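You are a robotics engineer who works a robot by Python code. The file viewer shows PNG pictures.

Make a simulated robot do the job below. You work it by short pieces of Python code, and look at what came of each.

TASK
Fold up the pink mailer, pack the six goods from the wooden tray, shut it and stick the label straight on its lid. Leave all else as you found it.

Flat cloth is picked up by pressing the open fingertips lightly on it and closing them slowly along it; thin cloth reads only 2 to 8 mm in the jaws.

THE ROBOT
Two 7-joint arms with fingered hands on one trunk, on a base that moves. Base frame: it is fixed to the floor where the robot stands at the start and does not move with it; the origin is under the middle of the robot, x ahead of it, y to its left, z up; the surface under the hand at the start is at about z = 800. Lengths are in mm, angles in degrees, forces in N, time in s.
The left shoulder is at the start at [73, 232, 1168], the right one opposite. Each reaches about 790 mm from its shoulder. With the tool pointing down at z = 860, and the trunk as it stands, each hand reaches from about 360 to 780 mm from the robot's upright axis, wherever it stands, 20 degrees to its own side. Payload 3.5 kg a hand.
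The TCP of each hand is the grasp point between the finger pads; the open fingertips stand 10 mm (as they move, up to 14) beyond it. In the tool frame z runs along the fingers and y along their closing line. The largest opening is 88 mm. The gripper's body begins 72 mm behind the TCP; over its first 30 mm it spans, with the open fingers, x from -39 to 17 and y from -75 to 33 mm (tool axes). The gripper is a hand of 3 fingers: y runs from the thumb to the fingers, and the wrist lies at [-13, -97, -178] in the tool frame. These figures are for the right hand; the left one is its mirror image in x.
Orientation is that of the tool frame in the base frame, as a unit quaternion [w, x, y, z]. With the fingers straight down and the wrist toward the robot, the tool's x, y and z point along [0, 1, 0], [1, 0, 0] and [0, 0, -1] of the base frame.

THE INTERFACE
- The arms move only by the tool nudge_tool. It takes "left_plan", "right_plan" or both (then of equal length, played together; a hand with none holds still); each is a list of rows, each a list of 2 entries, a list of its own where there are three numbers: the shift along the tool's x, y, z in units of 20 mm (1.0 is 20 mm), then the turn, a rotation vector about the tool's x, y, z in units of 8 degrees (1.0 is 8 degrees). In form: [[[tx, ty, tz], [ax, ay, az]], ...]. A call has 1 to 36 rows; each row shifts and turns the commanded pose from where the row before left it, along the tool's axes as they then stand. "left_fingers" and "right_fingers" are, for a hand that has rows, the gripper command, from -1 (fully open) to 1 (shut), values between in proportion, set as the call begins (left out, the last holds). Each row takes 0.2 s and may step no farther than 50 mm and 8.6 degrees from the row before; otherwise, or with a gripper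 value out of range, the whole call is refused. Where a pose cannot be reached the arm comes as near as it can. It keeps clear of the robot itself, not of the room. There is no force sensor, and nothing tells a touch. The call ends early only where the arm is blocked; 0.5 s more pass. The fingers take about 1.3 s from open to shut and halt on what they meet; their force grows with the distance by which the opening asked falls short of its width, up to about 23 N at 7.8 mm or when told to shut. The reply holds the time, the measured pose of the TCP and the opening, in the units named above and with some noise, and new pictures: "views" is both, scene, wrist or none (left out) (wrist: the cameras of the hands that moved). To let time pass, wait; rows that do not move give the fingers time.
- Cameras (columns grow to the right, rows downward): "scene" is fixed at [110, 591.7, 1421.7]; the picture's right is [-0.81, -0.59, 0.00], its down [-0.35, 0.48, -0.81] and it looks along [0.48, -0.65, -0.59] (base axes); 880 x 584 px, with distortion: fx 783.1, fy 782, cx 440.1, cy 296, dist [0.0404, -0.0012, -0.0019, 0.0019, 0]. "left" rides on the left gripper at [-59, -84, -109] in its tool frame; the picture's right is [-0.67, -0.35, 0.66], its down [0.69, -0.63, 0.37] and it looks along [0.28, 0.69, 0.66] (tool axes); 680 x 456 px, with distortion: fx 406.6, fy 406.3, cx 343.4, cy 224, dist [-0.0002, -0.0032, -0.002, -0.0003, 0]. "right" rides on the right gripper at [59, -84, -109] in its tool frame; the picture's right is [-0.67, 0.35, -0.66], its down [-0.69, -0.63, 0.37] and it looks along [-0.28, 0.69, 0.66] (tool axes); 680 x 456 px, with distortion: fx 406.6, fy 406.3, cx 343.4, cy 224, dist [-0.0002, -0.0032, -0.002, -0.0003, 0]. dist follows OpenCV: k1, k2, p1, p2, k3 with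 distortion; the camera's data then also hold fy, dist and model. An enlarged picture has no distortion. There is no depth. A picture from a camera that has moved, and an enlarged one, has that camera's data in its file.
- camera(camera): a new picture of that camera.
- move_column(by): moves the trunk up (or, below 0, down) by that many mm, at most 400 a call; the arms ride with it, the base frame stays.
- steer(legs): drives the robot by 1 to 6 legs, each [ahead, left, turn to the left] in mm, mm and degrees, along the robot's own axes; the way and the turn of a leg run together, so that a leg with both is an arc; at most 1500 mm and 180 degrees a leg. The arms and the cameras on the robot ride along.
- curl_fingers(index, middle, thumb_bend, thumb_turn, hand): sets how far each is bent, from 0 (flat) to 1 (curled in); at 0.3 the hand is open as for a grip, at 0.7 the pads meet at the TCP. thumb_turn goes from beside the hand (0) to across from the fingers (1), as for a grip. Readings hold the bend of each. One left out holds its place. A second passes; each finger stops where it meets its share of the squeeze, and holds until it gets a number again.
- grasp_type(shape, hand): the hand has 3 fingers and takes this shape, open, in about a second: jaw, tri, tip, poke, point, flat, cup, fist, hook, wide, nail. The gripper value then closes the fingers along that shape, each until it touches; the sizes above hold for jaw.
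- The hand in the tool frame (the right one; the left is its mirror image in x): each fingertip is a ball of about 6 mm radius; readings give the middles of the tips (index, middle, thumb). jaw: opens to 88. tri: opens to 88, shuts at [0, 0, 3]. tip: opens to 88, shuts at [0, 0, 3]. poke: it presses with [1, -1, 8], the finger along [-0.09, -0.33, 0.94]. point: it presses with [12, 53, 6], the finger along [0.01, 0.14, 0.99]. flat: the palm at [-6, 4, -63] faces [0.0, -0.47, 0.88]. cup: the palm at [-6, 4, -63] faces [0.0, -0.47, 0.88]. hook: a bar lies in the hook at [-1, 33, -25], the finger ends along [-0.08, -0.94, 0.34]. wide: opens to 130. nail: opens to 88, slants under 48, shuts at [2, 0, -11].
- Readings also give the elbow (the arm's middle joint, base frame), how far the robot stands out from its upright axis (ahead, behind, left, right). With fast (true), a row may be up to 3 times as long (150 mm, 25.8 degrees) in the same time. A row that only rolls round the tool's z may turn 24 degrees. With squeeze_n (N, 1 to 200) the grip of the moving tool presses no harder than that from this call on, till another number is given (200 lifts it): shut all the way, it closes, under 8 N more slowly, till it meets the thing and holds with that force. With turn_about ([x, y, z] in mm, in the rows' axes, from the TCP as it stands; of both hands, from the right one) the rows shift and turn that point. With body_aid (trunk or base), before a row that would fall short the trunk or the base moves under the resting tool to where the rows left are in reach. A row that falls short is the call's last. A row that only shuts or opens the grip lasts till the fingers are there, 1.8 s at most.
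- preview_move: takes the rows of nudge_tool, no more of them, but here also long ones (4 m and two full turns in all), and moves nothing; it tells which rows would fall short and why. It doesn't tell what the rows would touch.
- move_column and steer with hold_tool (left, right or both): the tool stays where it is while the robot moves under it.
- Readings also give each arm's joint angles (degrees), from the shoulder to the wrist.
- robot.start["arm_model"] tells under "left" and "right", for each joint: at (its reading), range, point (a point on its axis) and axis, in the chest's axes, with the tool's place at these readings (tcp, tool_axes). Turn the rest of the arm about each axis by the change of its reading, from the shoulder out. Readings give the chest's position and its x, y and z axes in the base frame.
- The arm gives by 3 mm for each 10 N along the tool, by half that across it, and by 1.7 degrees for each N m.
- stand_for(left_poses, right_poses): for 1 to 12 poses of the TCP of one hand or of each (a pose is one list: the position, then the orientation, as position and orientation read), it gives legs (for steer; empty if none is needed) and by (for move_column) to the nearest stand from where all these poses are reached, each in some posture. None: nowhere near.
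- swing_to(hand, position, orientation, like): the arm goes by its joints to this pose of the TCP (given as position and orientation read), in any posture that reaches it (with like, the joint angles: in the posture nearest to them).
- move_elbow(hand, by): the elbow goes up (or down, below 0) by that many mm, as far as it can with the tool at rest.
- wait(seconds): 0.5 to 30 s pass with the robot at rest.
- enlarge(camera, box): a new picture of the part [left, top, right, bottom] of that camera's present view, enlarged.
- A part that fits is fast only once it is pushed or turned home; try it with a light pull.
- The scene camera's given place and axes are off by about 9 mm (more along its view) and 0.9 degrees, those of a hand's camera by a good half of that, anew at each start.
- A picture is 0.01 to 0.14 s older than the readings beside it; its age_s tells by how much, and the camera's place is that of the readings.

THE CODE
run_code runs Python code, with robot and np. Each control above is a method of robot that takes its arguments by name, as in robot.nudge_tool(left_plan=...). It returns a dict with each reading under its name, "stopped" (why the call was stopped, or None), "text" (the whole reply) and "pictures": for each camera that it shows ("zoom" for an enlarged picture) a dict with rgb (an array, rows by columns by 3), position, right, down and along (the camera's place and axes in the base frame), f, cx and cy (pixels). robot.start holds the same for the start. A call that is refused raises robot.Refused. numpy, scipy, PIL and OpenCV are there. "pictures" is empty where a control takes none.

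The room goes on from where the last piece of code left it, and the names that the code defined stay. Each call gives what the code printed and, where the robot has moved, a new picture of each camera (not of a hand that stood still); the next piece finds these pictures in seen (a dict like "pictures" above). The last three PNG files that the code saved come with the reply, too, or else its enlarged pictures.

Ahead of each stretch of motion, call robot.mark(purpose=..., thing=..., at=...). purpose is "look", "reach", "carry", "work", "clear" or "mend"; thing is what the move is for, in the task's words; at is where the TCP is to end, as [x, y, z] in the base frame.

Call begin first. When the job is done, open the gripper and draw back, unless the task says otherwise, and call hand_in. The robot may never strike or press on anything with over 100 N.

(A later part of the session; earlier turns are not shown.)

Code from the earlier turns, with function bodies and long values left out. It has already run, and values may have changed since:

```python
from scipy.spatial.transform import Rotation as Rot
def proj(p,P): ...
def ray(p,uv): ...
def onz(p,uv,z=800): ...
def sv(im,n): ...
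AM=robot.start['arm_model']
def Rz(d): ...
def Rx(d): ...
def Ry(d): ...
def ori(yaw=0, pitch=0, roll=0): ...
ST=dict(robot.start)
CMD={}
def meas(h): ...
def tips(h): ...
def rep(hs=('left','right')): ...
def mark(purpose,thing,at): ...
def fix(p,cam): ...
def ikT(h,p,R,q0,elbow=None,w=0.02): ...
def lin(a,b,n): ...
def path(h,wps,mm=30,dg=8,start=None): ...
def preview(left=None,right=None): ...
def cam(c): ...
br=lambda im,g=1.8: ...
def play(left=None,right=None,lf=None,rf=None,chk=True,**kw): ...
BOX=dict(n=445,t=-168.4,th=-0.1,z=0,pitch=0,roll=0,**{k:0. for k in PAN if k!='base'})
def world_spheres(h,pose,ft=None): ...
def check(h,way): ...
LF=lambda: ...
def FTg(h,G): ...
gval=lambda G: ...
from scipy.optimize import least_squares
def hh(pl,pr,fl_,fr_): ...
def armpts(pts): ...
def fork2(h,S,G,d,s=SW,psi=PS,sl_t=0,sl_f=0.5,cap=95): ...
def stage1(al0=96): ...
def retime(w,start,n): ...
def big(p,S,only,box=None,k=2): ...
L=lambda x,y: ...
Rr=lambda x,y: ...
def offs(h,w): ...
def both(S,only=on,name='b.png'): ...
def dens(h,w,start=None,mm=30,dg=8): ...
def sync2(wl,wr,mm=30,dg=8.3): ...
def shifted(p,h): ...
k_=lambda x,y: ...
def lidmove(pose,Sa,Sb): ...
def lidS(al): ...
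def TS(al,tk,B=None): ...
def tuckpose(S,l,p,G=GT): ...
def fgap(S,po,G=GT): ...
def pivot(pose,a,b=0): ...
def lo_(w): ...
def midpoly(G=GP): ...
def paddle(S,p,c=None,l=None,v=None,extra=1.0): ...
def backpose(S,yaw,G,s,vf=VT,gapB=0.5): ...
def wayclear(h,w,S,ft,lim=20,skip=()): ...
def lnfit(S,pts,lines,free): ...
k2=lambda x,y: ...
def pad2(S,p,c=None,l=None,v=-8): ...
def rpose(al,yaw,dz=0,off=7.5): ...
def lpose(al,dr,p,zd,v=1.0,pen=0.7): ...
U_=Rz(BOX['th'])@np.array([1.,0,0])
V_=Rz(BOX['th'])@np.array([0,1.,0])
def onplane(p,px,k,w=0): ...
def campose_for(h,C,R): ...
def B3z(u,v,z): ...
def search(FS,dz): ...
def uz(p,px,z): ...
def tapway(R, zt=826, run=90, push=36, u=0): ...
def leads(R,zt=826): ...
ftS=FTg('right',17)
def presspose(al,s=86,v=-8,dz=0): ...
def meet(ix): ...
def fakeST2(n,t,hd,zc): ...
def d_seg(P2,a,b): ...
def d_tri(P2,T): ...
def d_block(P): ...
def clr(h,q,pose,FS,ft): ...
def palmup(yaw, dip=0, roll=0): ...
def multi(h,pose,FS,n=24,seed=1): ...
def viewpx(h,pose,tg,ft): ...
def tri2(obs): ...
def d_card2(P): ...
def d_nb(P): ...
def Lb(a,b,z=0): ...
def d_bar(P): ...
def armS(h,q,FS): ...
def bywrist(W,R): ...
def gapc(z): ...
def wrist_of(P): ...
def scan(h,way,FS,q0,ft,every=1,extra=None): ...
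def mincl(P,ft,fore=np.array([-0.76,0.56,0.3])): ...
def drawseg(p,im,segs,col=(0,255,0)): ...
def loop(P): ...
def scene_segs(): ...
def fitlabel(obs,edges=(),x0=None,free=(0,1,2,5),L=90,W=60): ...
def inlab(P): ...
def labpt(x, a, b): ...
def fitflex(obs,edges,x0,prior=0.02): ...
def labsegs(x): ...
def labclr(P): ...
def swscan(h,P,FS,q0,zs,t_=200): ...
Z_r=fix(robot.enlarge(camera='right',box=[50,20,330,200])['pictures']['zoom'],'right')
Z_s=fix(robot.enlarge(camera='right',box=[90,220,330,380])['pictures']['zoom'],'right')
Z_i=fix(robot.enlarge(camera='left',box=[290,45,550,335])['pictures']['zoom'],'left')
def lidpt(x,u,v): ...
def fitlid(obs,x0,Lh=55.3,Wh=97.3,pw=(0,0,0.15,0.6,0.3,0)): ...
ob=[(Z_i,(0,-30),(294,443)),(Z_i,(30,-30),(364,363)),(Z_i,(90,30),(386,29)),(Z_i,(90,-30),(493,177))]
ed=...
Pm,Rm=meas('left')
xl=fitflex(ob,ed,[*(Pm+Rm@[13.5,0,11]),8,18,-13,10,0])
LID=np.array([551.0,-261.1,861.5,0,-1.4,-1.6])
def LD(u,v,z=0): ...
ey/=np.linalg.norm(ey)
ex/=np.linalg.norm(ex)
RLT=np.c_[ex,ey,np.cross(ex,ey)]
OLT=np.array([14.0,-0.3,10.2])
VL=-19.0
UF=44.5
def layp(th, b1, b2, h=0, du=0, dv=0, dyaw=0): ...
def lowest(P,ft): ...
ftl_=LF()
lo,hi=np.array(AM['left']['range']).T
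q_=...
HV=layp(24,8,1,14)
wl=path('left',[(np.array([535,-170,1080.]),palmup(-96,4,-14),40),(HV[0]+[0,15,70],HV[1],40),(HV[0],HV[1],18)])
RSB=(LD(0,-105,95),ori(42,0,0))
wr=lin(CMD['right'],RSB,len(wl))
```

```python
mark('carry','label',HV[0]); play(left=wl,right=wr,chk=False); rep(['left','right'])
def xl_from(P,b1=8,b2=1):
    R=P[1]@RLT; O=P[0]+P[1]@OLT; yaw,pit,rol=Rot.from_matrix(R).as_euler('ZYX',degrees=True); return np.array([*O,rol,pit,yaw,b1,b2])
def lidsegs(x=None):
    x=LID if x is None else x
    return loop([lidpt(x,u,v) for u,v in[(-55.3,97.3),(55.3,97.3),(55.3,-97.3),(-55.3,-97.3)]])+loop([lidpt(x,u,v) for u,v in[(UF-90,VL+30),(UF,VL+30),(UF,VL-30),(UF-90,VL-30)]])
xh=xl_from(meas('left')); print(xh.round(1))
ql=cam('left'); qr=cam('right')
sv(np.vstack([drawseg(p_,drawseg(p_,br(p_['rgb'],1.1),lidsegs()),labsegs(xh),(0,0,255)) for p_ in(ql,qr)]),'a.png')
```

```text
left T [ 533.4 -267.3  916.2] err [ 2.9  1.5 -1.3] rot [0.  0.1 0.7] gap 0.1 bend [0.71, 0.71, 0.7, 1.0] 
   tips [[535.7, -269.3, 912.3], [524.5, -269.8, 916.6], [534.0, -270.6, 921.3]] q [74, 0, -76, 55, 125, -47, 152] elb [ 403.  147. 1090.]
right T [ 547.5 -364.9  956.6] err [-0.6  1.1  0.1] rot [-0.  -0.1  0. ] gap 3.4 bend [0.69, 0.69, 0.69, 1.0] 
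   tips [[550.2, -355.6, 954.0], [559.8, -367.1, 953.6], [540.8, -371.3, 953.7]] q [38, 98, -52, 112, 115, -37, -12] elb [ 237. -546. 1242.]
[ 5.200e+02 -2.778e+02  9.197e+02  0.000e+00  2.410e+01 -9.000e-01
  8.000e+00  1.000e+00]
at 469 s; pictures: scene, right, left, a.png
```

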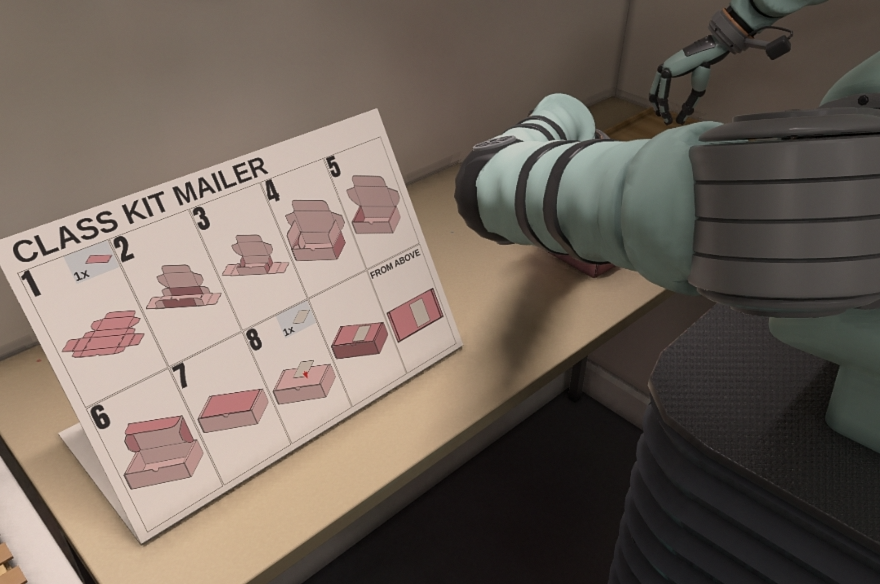

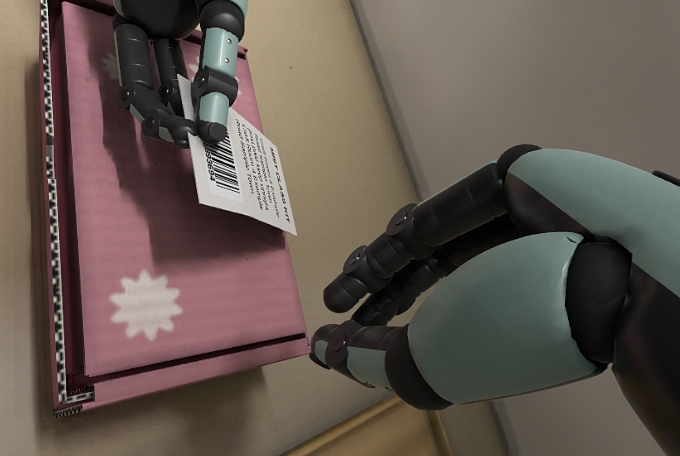

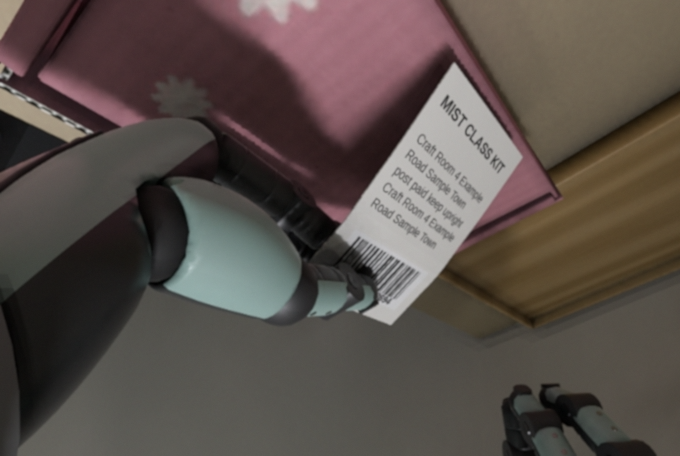

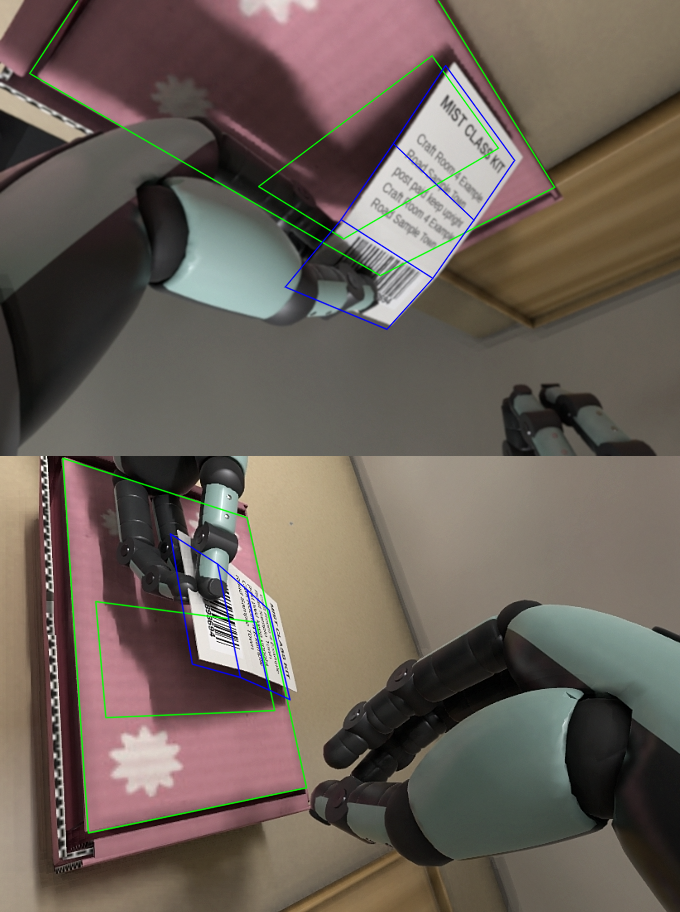

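```python
ZR1=fix(robot.enlarge(camera='right',box=[130,60,370,250])['pictures']['zoom'],'right'); sv(br(ZR1['rgb'],1.2),'a.png')
ZR2=fix(robot.enlarge(camera='right',box=[20,0,340,420])['pictures']['zoom'],'right'); sv(br(ZR2['rgb'],1.4),'b.png')
ZL1=fix(robot.enlarge(camera='left',box=[290,10,600,335])['pictures']['zoom'],'left'); sv(br(ZL1['rgb'],1.5),'c.png')
print(ZR1['rgb'].shape,ZR2['rgb'].shape,ZL1['rgb'].shape)
```

```text
(455, 680, 3) (455, 680, 3) (455, 680, 3)
at 469 s; pictures: a.png, b.png, c.png
```

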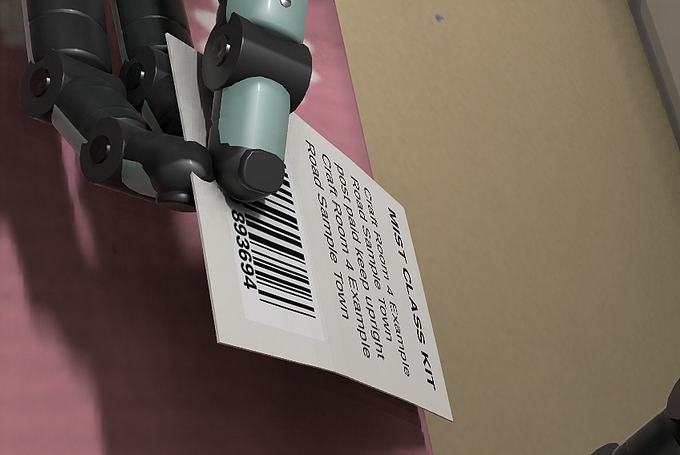

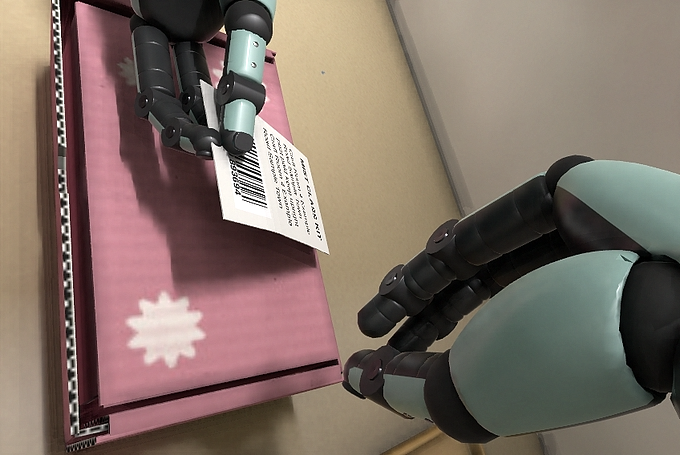

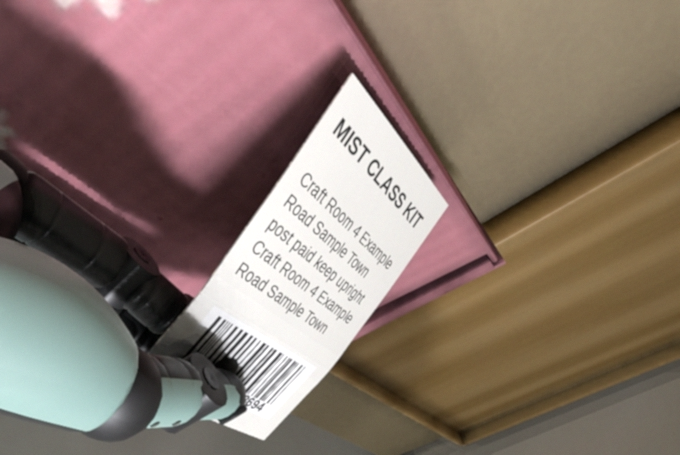

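```python
def adj(p,d):
    p=dict(p); R=Rot.from_rotvec(np.radians(d[3:6])).as_matrix(); p['position']=p['position']+d[:3]
    for k in('right','down','along'): p[k]=R@p[k]
    return p
def joint(labR,lidR,labL,lidL,edL,xl0,xd0):
    x0=np.r_[xl0,xd0,np.zeros(6)]; pw=np.r_[np.full(8,0.02),[0,0,0.15,0.6,0.5,0],[0.1]*3,[0.8]*3]
    def f(x):
        xl,xd,d=x[:8],x[8:14],x[14:]; r=[]
        for obs,isl,isL in((labR,1,0),(lidR,0,0),(labL,1,1),(lidL,0,1)):
            for p,(a,b),px in obs:
                p=adj(p,d) if isL else p; P=labpt(xl,a,b) if isl else lidpt(xd,a*55.3,b*96.8)
                r+=list((proj(p,P[None])[0]-px)*np.linalg.norm(P-p['position'])/p['f']*(2 if isl else 1))
        for p,A,B,px in edL:
            p=adj(p,d); A_,B_=[lidpt(xd,a*55.3,b*96.8) for a,b in(A,B)]; nn=np.cross(ray(p,np.array(px,float)),B_-A_); r.append((A_-p['position'])@nn/np.linalg.norm(nn))
        return np.r_[r,(x-x0)*pw]
    s=least_squares(f,x0); x=s.x; np.set_printoptions(suppress=True); print('lab',x[:8].round(1),'\nlid',x[8:14].round(1),'\ncam',x[14:].round(1),'\nres',s.fun[:-20].round(1))
    Rd=Rz(x[13])@Ry(x[12])@Rx(x[11]); print('corners on lid',[((labpt(x[:8],a,b)-x[8:11])@Rd).round(1).tolist() for a,b in[(0,30),(0,-30),(90,30),(90,-30)]]); return x
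labR=[(ZR1,(0,30),(167,34)),(ZR1,(0,-30),(218,342)),(ZR1,(30,-30),(327,368)),(ZR1,(90,-30),(453,420)),(ZR1,(90,30),(405,207))]
lidR=[(ZR2,(-1,1),(76,2)),(ZR2,(1,1),(274,63)),(ZR2,(1,-1),(339,358)),(ZR2,(-1,-1),(101,406))]
labL=[(ZL1,(90,30),(353,71)),(ZL1,(90,-30),(449,205)),(ZL1,(30,-30),(331,368)),(ZL1,(0,-30),(264,441))]
lidL=[(ZL1,(1,-1),(492,254)),(ql,(-1,1),(38,76))]; edL=[(ZL1,(1,1),(1,-1),(337,0))]
XJ=joint(labR,lidR,labL,lidL,edL,xh,LID); print('predicted',xh.round(1))
```

```text
lab [ 523.4 -275.3  919.9    1.3   23.2   -0.2   -4.5   22.2] 
lid [ 550.7 -260.7  862.     0.1   -2.3   -1.7] 
cam [-0.6  1.2  2.1  0.5 -0.6  0.1] 
res [-0.2 -0.6 -0.2 -0.3  1.2  1.5 -0.3  0.2 -0.8 -0.6 -0.5  0.2  1.3  1.1
  0.2 -1.1 -0.2 -0.3  0.6 -0.6  0.3  0.5 -0.9  0.2  0.2 -0.3 -0.1 -0.3
 -0.   0.5  0.8]
corners on lid [[-24.9, 14.7, 59.5], [-24.0, -45.3, 58.4], [52.0, 16.7, 15.3], [52.9, -43.2, 14.1]]
predicted [ 520.  -277.8  919.7    0.    24.1   -0.9    8.     1. ]
at 469 s; pictures: none, as the robot has not moved
```

```python
_labpt=labpt
def labpt(x,a,b):
    x=np.array(x,float); x[7]=np.clip(x[7],-3,3) if STRAIGHT else x[7]; return _labpt(x,a*LSC,b*LSC)
STRAIGHT=True
for LSC in(1.0,0.99):
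    XJ=joint(labR,lidR,labL,lidL,edL,xh,LID)
```

```text
lab [ 523.2 -275.6  920.2    1.4   23.2    0.1    5.4    3. ] 
lid [ 550.8 -260.5  862.     0.1   -2.3   -1.7] 
cam [ 0.3  2.3  1.6  0.3 -0.2  0.1] 
res [-0.5 -0.9 -0.1 -0.1  1.2  1.5 -0.2  0.3 -0.8 -0.3 -0.4  0.1  1.3  1.
  0.2 -1.3 -0.1 -0.6  0.9 -0.6  0.5 -0.6 -1.3  0.9  0.1 -0.  -0.4 -0.3
  0.5  0.6  0.9]
corners on lid [[-25.3, 14.2, 60.0], [-24.1, -45.8, 58.6], [52.3, 16.8, 14.8], [53.5, -43.2, 13.4]]
lab [ 523.1 -275.8  920.4    1.4   23.1   -0.     5.4    3. ] 
lid [ 550.5 -260.8  862.4    0.    -2.2   -1.7] 
cam [-1.   0.8  2.9  0.7 -0.6  0. ] 
res [-0.2 -0.2 -0.1 -0.4  1.   1.2 -0.3 -0.2 -0.6 -0.1 -0.6 -0.1  1.3  1.1
  0.3 -1.  -0.3 -0.2  0.7 -0.3  0.2 -0.2 -1.2  0.7  0.4 -0.2  0.  -0.4
  0.2  0.3  0.7]
corners on lid [[-25.3, 13.9, 59.7], [-24.2, -45.5, 58.4], [51.8, 16.3, 15.4], [52.9, -43.0, 14.1]]
at 469 s; pictures: none, as the robot has not moved
```

```python
LSC=0.995; LID=np.array([550.6,-260.7,862.2,0,-2.2,-1.7])
xl=np.array([523.15,-275.7,920.3,1.4,23.15,0.0,5.4,3.0])
Rl_=Rz(xl[5])@Ry(xl[4])@Rx(xl[3]); p,R=CMD['left']; RLT=R.T@Rl_; OLT=R.T@(xl[:3]-p); print(OLT.round(1))
H2=layp(24,5.5,3,4)
w=path('left',[H2],mm=5,dg=2); print(len(w),(H2[0]-p).round(1),lowest(H2,ftl_))
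mark('carry','label',H2[0]); play(left=w,chk=False); rep(['left'])
ZR1=fix(robot.enlarge(camera='right',box=[110,70,350,260])['pictures']['zoom'],'right')
ZL1=fix(robot.enlarge(camera='left',box=[290,10,600,335])['pictures']['zoom'],'left')
xh=xl_from(CMD['left'],5.4,3); ZLa=adj(ZL1,np.array([-0.4,1.5,2.2,0.5,-0.4,0.05]))
sv(drawseg(ZR1,drawseg(ZR1,br(ZR1['rgb'],1.2),lidsegs()),labsegs(xh),(0,0,255)),'a.png'); sv(drawseg(ZLa,drawseg(ZLa,br(ZL1['rgb'],1.4),lidsegs()),labsegs(xh),(0,0,255)),'b.png')
```

```text
[ 7.8 -1.1  6.8]
3 [-7.4 -3.2 -9.6] (np.float64(12.3), np.str_('middle'))
left T [ 526.3 -273.   909.2] err [ 3.2 -1.   1.2] rot [0.  0.1 0.8] gap 0.1 bend [0.71, 0.71, 0.7, 1.0] 
   tips [[528.5, -275.1, 905.3], [517.4, -275.4, 909.8], [527.5, -275.7, 913.6]] q [72, -1, -75, 53, 126, -49, 148] elb [ 396.  147. 1081.]
at 470 s; pictures: scene, left, a.png, b.png
```

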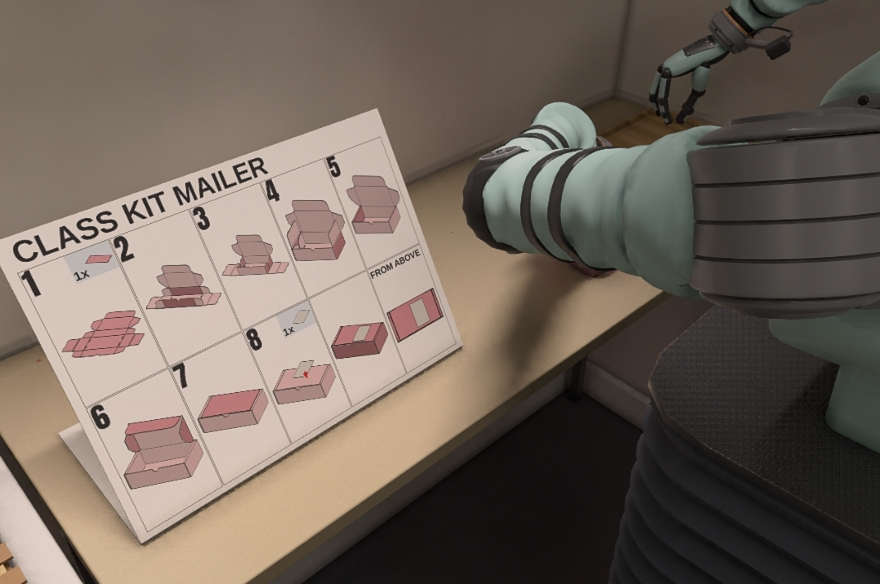

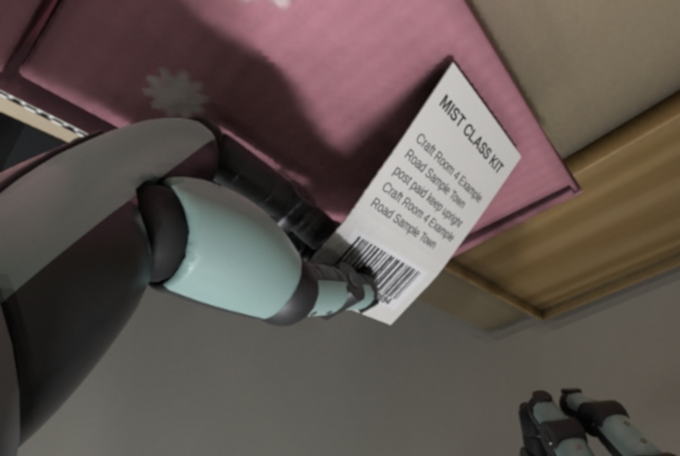

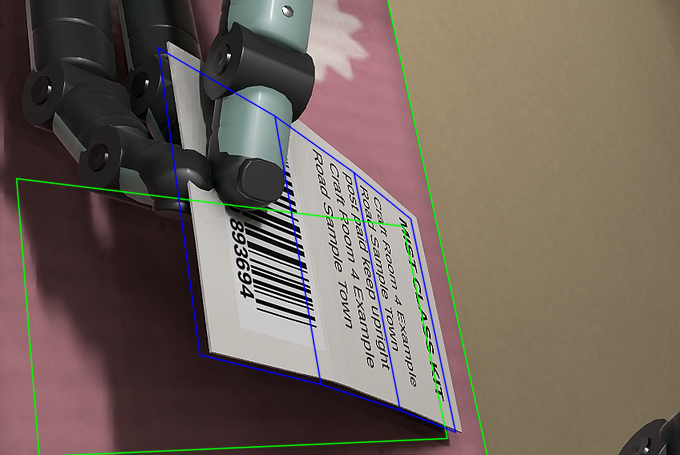

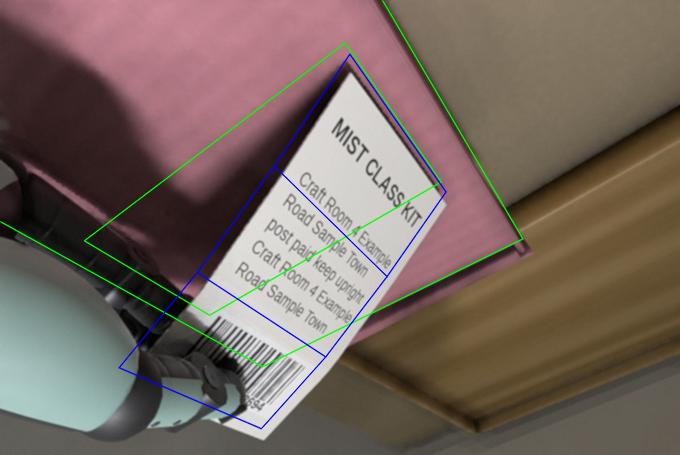

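```python
HO=-2.0
seq=[layp(24,5.5,3,HO),layp(30,-4,-2,HO),layp(35,-11,-6,HO)]
print([(lowest(P,ftl_),((P[0]-LID[:3])@Rz(LID[5])).round(1).tolist()) for P in seq])
w=path('left',[(seq[0][0],seq[0][1],3),seq[1],seq[2]],mm=3,dg=3); print(len(w))
mark('carry','label',w[-1][0]); play(left=w,chk=False); rep(['left'])
def views(xh=None):
    global ZR1,ZL1
    ZR1=fix(robot.enlarge(camera='right',box=[90,80,340,270])['pictures']['zoom'],'right')
    ZL1=fix(robot.enlarge(camera='left',box=[290,10,640,335])['pictures']['zoom'],'left'); ZLa=adj(ZL1,np.array([-0.4,1.5,2.2,0.5,-0.4,0.05]))
    a=drawseg(ZR1,br(ZR1['rgb'],1.2),lidsegs()); b=drawseg(ZLa,br(ZL1['rgb'],1.4),lidsegs())
    sv(a,'a.png'); sv(b,'b.png')
views()
```

```text
[((np.float64(6.3), np.str_('middle')), [-27.2, -12.2, 39.8]), ((np.float64(4.8), np.str_('middle')), [-29.0, -12.2, 36.3]), ((np.float64(3.3), np.str_('palm')), [-29.6, -12.2, 34.0])]
6
left T [ 523.7 -272.1  897.2] err [ 3.  -0.1  1. ] rot [-0.  -0.1  0.9] gap 0.1 bend [0.71, 0.71, 0.7, 1.0] 
   tips [[525.1, -274.2, 893.0], [515.1, -274.5, 899.5], [525.7, -274.8, 901.3]] q [74, -5, -78, 42, 145, -57, 145] elb [ 393.  123. 1088.]
at 472 s; pictures: scene, left, a.png, b.png
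```

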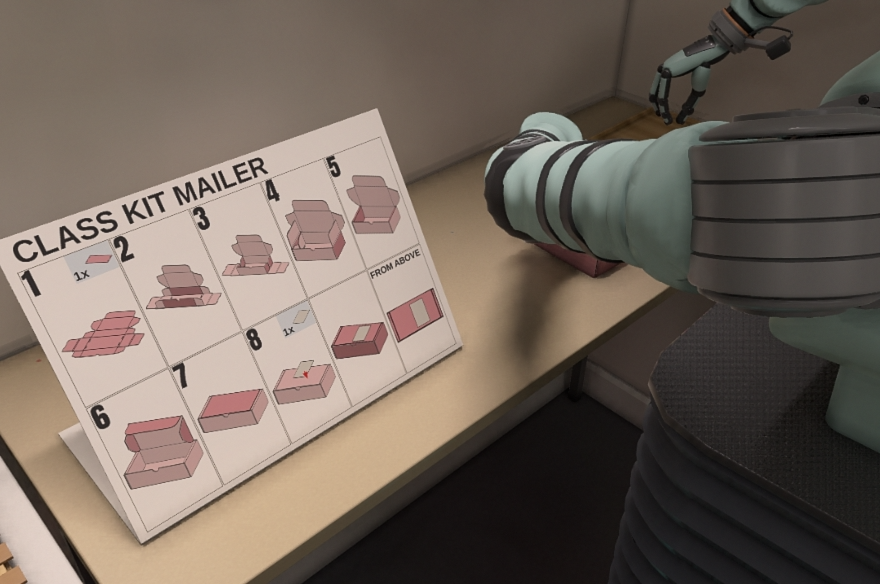

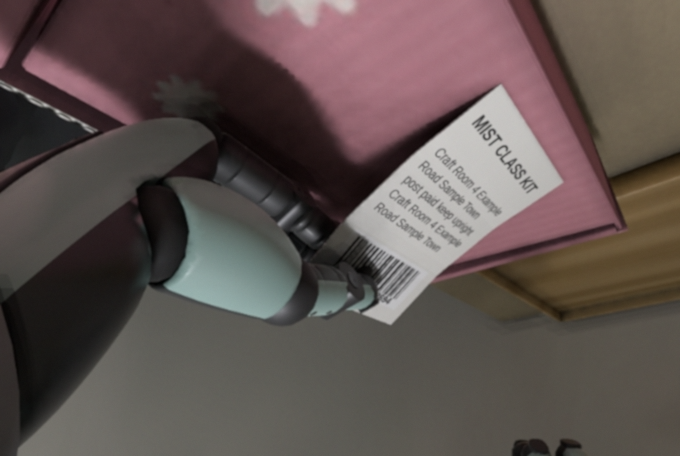

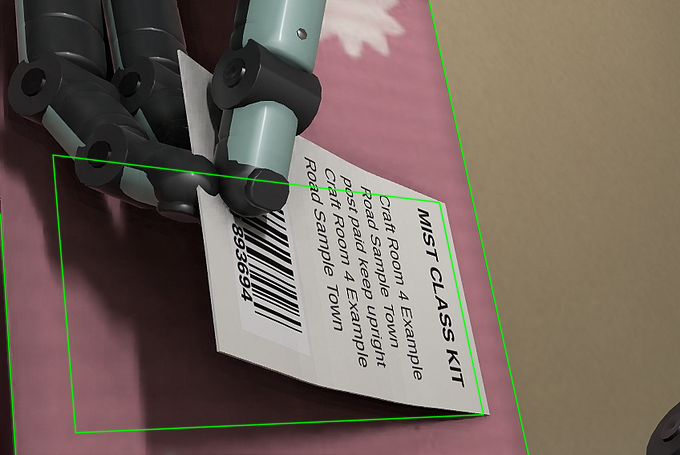

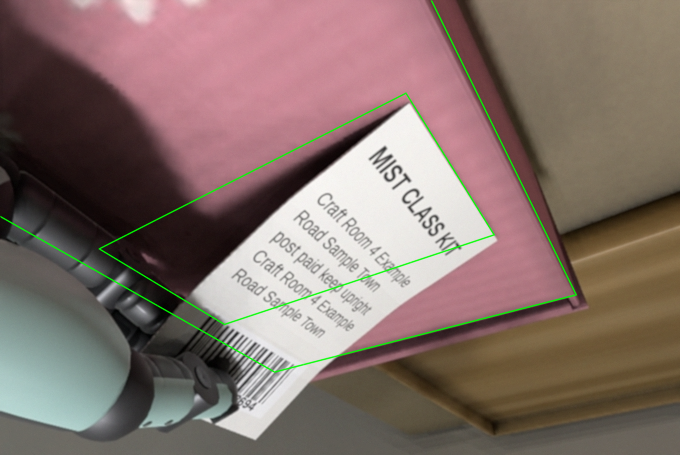

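```python
RP=ori(52,0,0)
def prs(u,v,h): return (LD(u,v,11.9+h),RP)
wr=path('right',[(prs(33,-40,35)[0],RP,25),(prs(35,VL,12)[0],RP,14),(prs(35,VL,3)[0],RP,5),(prs(35,VL,-2.5)[0],RP,3)])
p,R=CMD['left']; wl=[(p,R)]*(len(wr)-3)+lin((p,R),(p+1.5*U_,R),3)
print(len(wr),[round(hh(a,b_,ftl_,ftS)) for a,b_ in zip(wl,wr)])
mark('work','label',wr[-1][0]); play(left=wl,right=wr,chk=False); rep(['left','right'])
ql=cam('left'); qr=cam('right'); sv(np.vstack([drawseg(p_,br(p_['rgb'],1.2),lidsegs()) for p_ in(adj(ql,np.array([-0.4,1.5,2.2,0.5,-0.4,0.05])),qr)]),'a.png')
```

```text
11 [74, 61, 52, 51, 48, 44, 40, 39, 37, 36, 35]
left T [ 525.8 -272.7  896.1] err [ 3.7 -0.7 -0.1] rot [ 0.1 -0.1  0.8] gap 0.1 bend [0.71, 0.71, 0.7, 1.0] 
   tips [[528.3, -275.0, 890.1], [517.2, -275.1, 898.3], [527.9, -275.4, 900.2]] q [74, -6, -77, 41, 145, -57, 144] elb [ 391.  119. 1087.]
right T [ 586.1 -281.1  873.5] err [ 1.1 -0.4  0.6] rot [-0.1 -0.2  0.2] gap 5.3 bend [0.69, 0.69, 0.67, 1.0] 
   tips [[586.2, -273.1, 870.9], [598.7, -281.1, 870.5], [581.2, -287.7, 872.1]] q [42, 75, -56, 101, 100, -42, -10] elb [ 305. -513. 1150.]
at 475 s; pictures: scene, right, a.png
```

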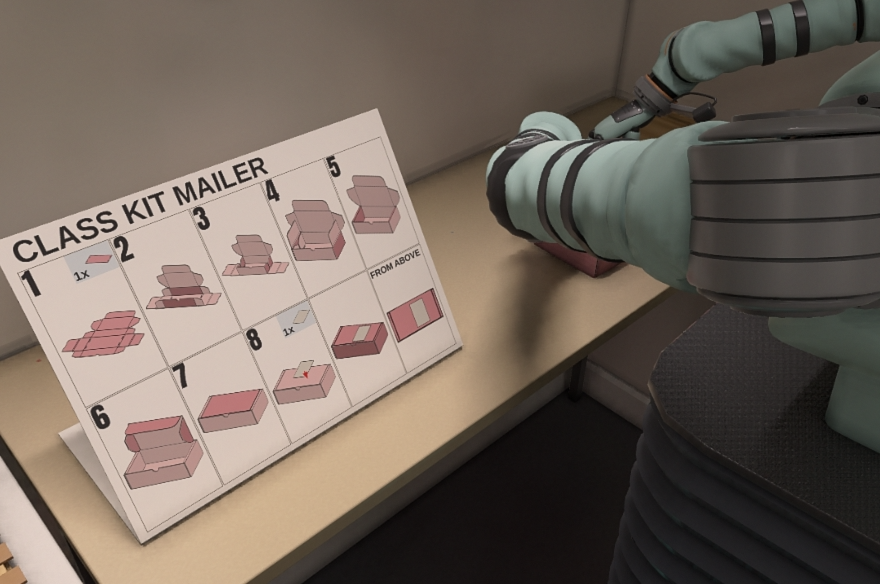

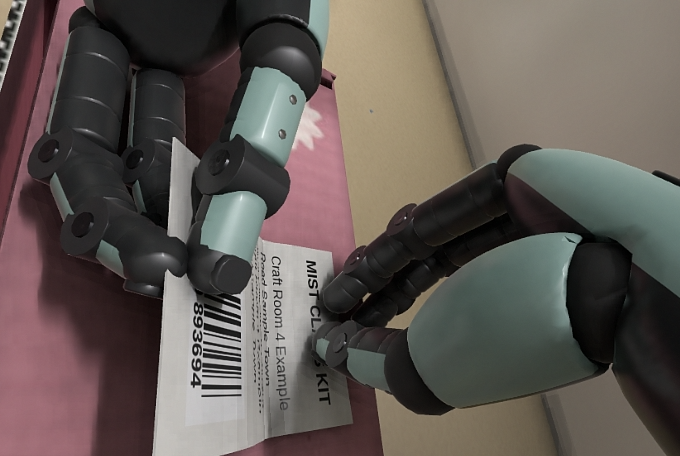

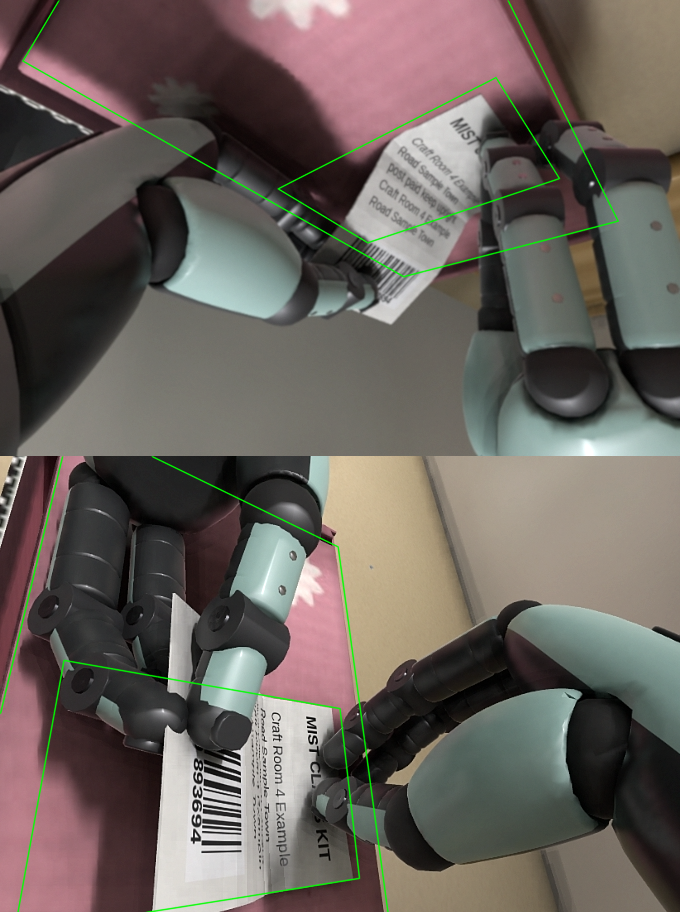

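```python
p,R=CMD['left']
wl=[(p,R),(p+[0,0,1],R),(p+[0,0,2],R)]+path('left',[(p+14*V_-3*U_+[0,0,4],R,5),(p+42*V_-12*U_+[0,0,10],R,10)],start=(p+[0,0,2],R))
mark('clear','label',wl[-1][0]); play(left=wl,lf=gval(24),chk=False); rep(['left','right'])
ql=cam('left'); qr=cam('right'); sv(np.vstack([drawseg(p_,br(p_['rgb'],1.2),lidsegs()) for p_ in(adj(ql,np.array([-0.4,1.5,2.2,0.5,-0.4,0.05])),qr)]),'a.png')
```

```text
left T [ 514.3 -229.8  907. ] err [ 2.7 -0.2  0.8] rot [ 0.1 -0.1  0.8] gap 9.7 bend [0.65, 0.65, 0.66, 1.0] 
   tips [[514.1, -232.8, 895.4], [500.3, -232.6, 900.5], [519.6, -233.3, 918.2]] q [73, 7, -80, 61, 141, -51, 150] elb [ 406.  184. 1087.]
right T [ 586.1 -281.   873.2] err [ 1.1 -0.3  0.3] rot [-0.1 -0.2  0.2] gap 7.1 bend [0.7, 0.69, 0.66, 1.0] 
   tips [[586.2, -273.0, 870.6], [598.6, -281.0, 870.2], [581.2, -287.6, 871.8]] q [42, 75, -56, 101, 100, -42, -10] elb [ 305. -513. 1150.]
at 478 s; pictures: scene, left, a.png
```

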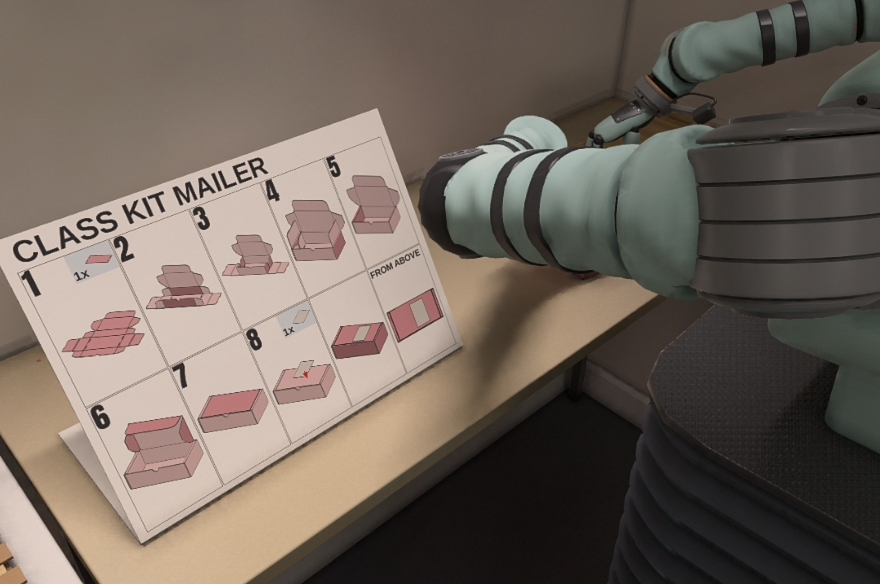

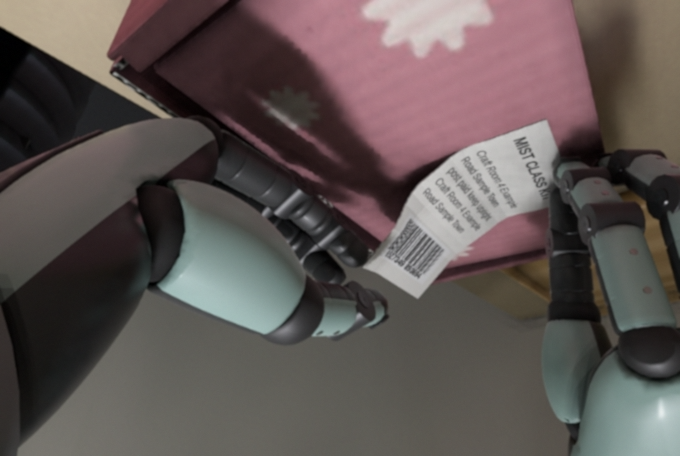

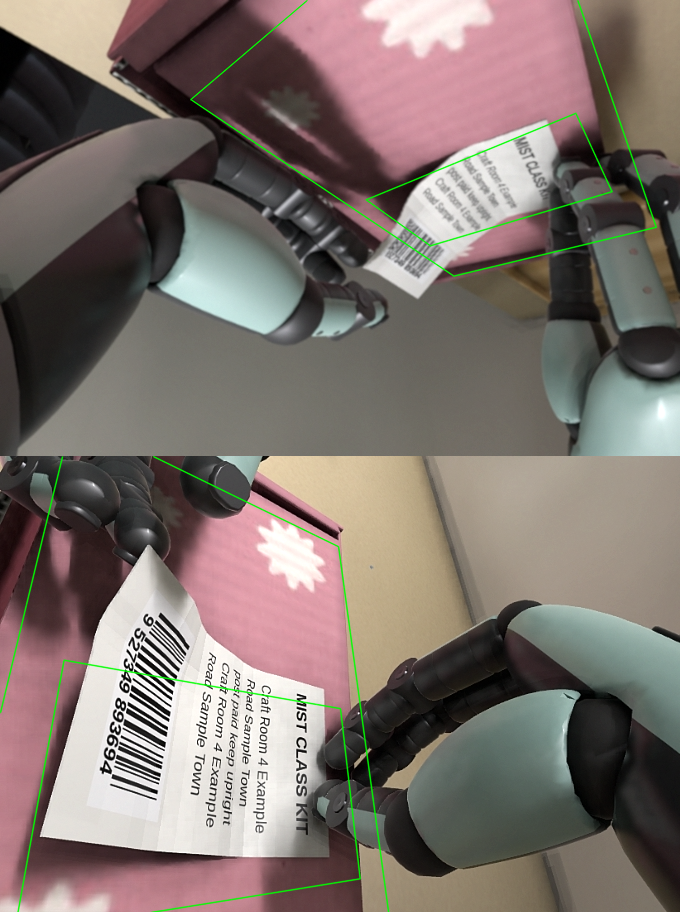

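```python
ZR1=fix(robot.enlarge(camera='right',box=[20,0,290,200])['pictures']['zoom'],'right'); sv(br(ZR1['rgb'],1.4),'a.png')
ZL1=fix(robot.enlarge(camera='left',box=[300,190,470,310])['pictures']['zoom'],'left'); sv(br(ZL1['rgb'],1.5),'b.png')
sv(br(qr['rgb'],1.1),'c.png')
DL=np.array([-0.4,1.5,2.2,0.5,-0.4,0.05]); qla=adj(ql,DL)
def onlid(P): return ((np.asarray(P)-LID[:3])@(Rz(LID[5])@Ry(LID[4]))).round(1)
for nm,a,b_ in[('FL',(363,267),(149,88)),('FR',(418,298),(40,380)),('BL',(548,120),(324,232))]:
    X,res=tri2([(qla,a),(qr,b_)]); print(nm,onlid(X),res)
print('tips',onlid(tips('left')),onlid(tips('right')))
print('lid FL',onlid(onz(qla,np.array([157,65.]),860)),'lid BL',onlid(onz(qr,np.array([337,80.]),864.3)),'BR label',onlid(onz(qr,np.array([330,401.]),864)))
```

```text
FL [-37.7  21.8  40.1] [0.5, 0.5]
FR [-46.9 -34.7  34.9] [0.1, 0.1]
BL [36.1 16.8  2.5] [0.6, 0.6]
tips [[-36.   26.8  34.7]
 [-49.6  26.6  40.2]
 [-29.6  26.5  57.2]] [[ 36.3 -11.2   7. ]
 [ 48.9 -18.8   6.2]
 [ 31.8 -26.    8.4]]
lid FL [-51.2 111.7  -0.2] lid BL [ 55.6 104.   -0. ] BR label [ 32.6 -41.5   0.5]
at 478 s; pictures: a.png, b.png, c.png
```

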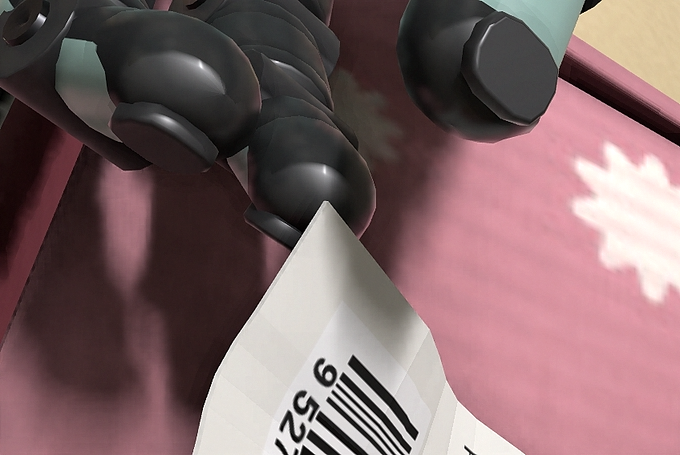

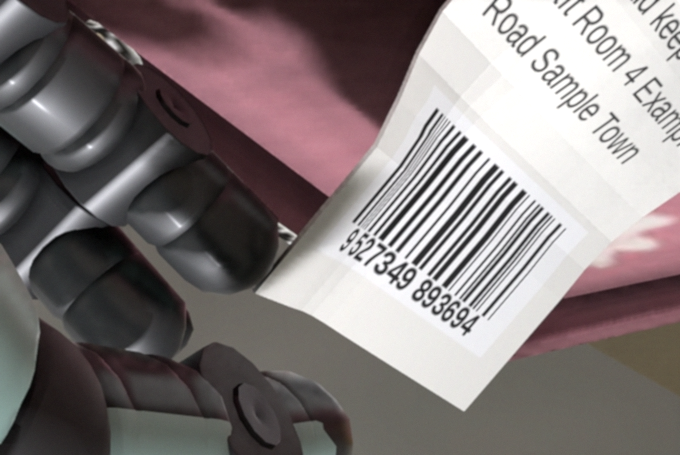

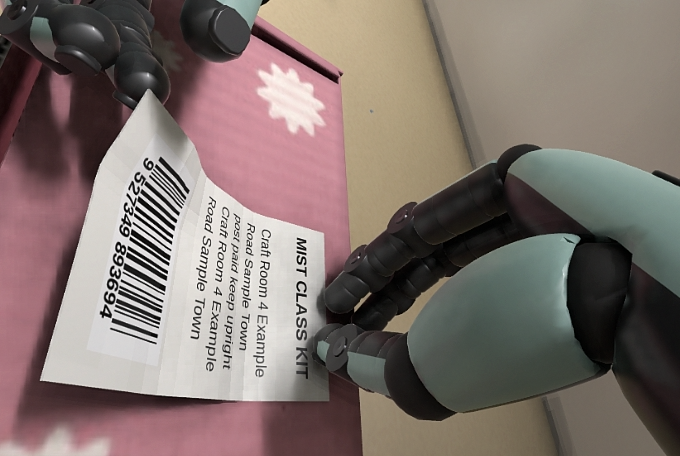

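```python
LID0=LID.copy()
c_new=LD(34.3,-12.3)-Rz(LID[5]-3.7)@np.array([42.5,-19.5,0]); LID[:2]=c_new[:2]; LID[5]-=3.7; print(LID)
p,R=CMD['right']
wr=path('right',[(p+[0,0,7],RP,7),(prs(24,-14,6)[0],RP,12),(prs(24,-14,0)[0],RP,4),(prs(24,-14,-5)[0],RP,3)])
print([round(hh(CMD['left'],b_,LF(),ftS)) for b_ in wr])
mark('work','label',wr[-1][0]); play(right=wr,chk=False); rep(['right'])
qr=cam('right'); sv(drawseg(qr,br(qr['rgb'],1.1),lidsegs()),'a.png')
```

```text
[ 544.01846617 -250.5983268   862.2           0.           -2.2
   -5.4       ]
[63, 52, 41, 41, 40, 40, 40]
right T [ 567.  -266.   873.5] err [0.4 0.8 3.5] rot [ 0.1 -0.4  0.2] gap 3.5 bend [0.68, 0.69, 0.69, 1.0] 
   tips [[568.2, -256.0, 869.0], [579.6, -266.0, 870.6], [562.3, -273.0, 870.2]] q [41, 76, -57, 106, 94, -41, -4] elb [ 300. -515. 1152.]
at 480 s; pictures: scene, right, a.png
```

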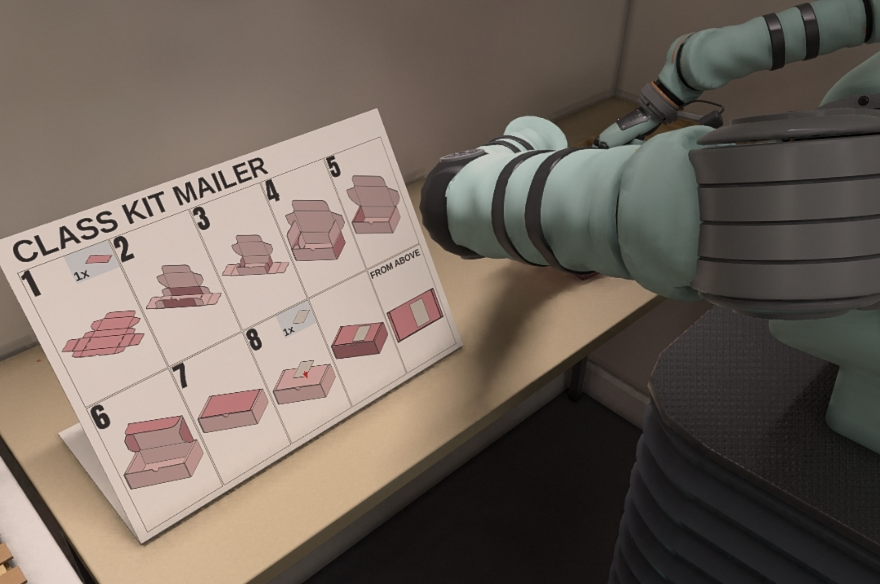

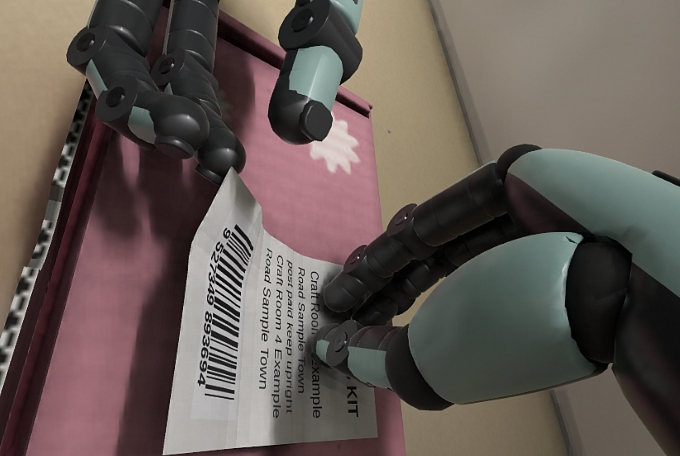

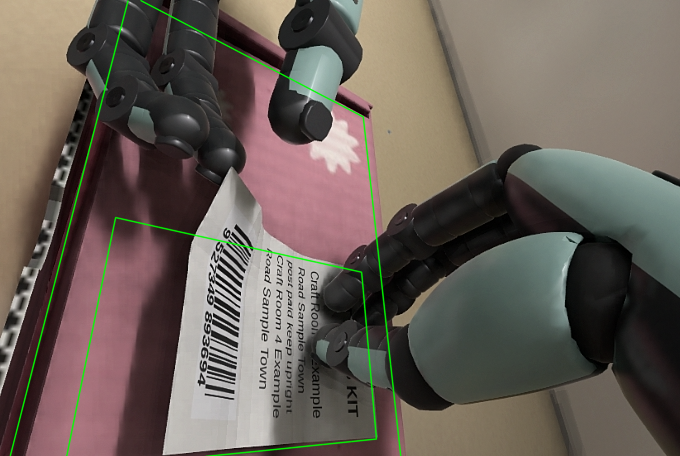

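```python
p,R=CMD['left']
wl=path('left',[(p+22*V_-9*U_,R,5)])
mark('clear','label',wl[-1][0]); play(left=wl,chk=False); rep(['left','right'])
ql=cam('left'); qr=cam('right'); sv(np.vstack([drawseg(p_,br(p_['rgb'],1.2),lidsegs()) for p_ in(adj(ql,DL),qr)]),'a.png')
```

```text
left T [ 504.  -207.9  907.7] err [ 0.8 -0.5  1.5] rot [-0.  -0.2  0.8] gap 9.7 bend [0.65, 0.65, 0.66, 1.0] 
   tips [[504.0, -210.9, 896.2], [490.1, -210.7, 901.2], [509.4, -211.4, 918.9]] q [72, 12, -81, 68, 139, -48, 151] elb [ 409.  213. 1090.]
right T [ 567.5 -268.1  872.7] err [ 0.9 -1.3  2.7] rot [ 0.1 -0.4  0.2] gap 5.3 bend [0.7, 0.69, 0.67, 1.0] 
   tips [[567.4, -259.4, 870.3], [579.4, -267.0, 870.0], [563.0, -274.4, 871.5]] q [41, 76, -57, 106, 94, -40, -4] elb [ 300. -515. 1152.]
at 482 s; pictures: scene, left, a.png
```

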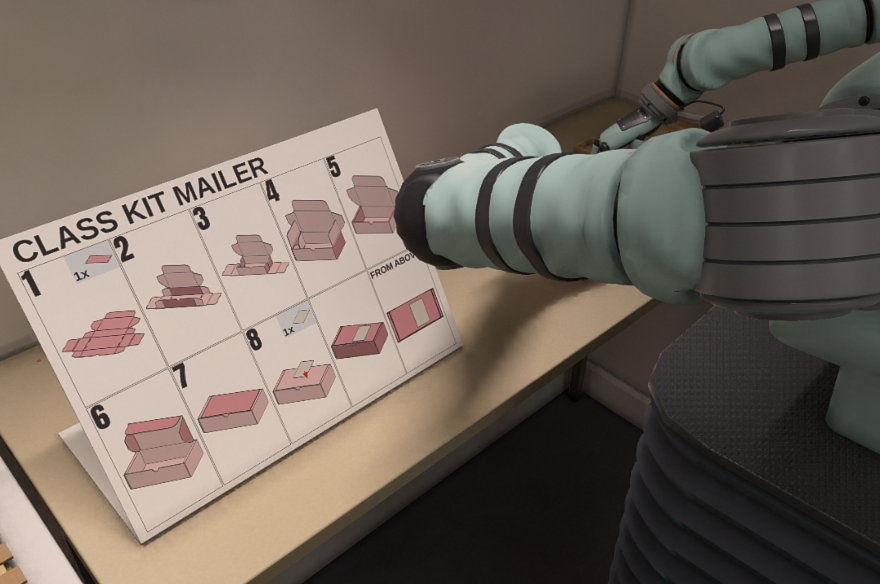

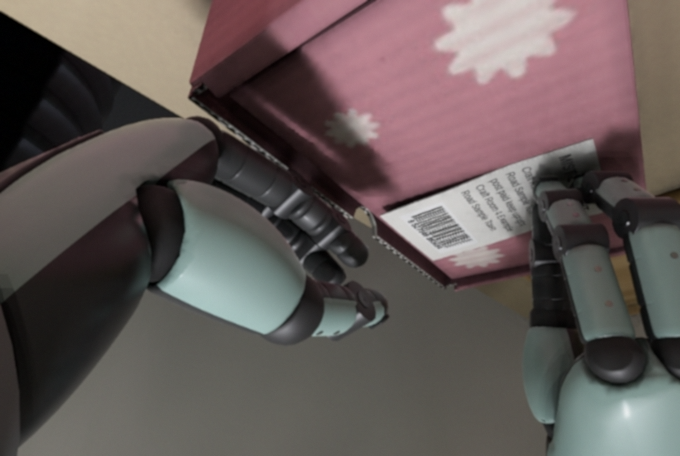

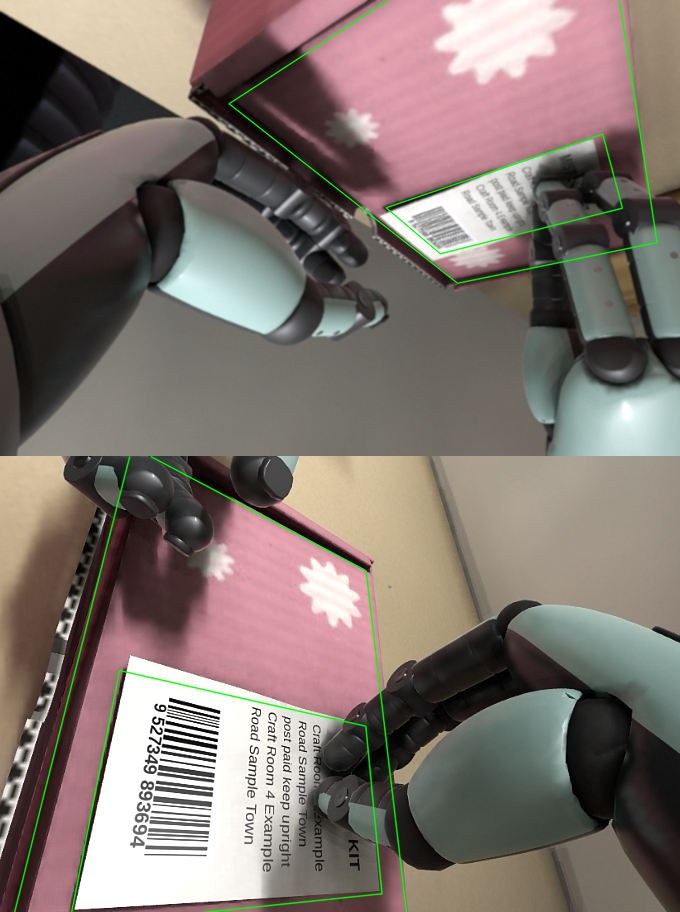

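```python
ftl_=FTg('left',24)
RH=palmup(-88,55,0); low=(ftl_@RH.T)[:,2].min(); print(low)
HD=(LD(-3,64,-low+7.5),RH)
wl=path('left',[(HD[0]+[-12,4,38],palmup(-89,28,-12),30),(HD[0]+[0,0,12],RH,30),(HD[0]+[0,0,2],RH,5),(HD[0]+[0,0,-4.5],RH,3.5)])
print(len(wl),[lowest(P,ftl_)[0] for P in wl],[round(hh(P,CMD['right'],ftl_,ftS)) for P in wl],round(hh(HD,prs(0,0,0),ftl_,ftS)))
scan('left',wl,ST,ST['left_joint angles'],ftl_,every=4); preview(left=wl)
```

```text
-9.340373369079527
12 [np.float64(12.1), np.float64(17.1), np.float64(22.4), np.float64(28.2), np.float64(23.8), np.float64(18.8), np.float64(14.1), np.float64(9.7), np.float64(4.7), np.float64(-0.3), np.float64(-3.6), np.float64(-6.8)] [56, 53, 51, 51, 49, 46, 43, 40, 40, 41, 42, 42] 19
0 [78, 13, -85, 69, 137, -49, 156] e0 m16 arm 84 411 hand {'card': 92, 'block': 374, 'nb': 596, 'wall': 242, 'table': 75} [420, 205, 1116]
4 [102, 6, -106, 65, 139, -54, 172] e0 m0 arm 145 516 hand {'card': 156, 'block': 445, 'nb': 668, 'wall': 238, 'table': 87} [427, 137, 1221]
8 [109, -13, -121, 43, 155, -72, 172] e0 m0 arm 204 546 hand {'card': 206, 'block': 471, 'nb': 710, 'wall': 244, 'table': 68} [385, 46, 1214]
11 [107, -15, -122, 41, 154, -72, 171] e0 m1 arm 201 544 hand {'card': 205, 'block': 470, 'nb': 709, 'wall': 244, 'table': 56} [383, 44, 1203]
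left hand would fall short: row 8 (row 8: the arm would meet the robot's body; short by 6.0 mm and 6.0 degrees; another posture of the arm reaches the last pose; with body_aid the robot looks for a place from which the rows are in reach)
left fingertips at the last pose, as now bent (base frame): [[510.0, -278.0, 866.0], [497.0, -275.0, 865.0], [503.0, -296.0, 879.0]]
at 482 s; pictures: scene
```

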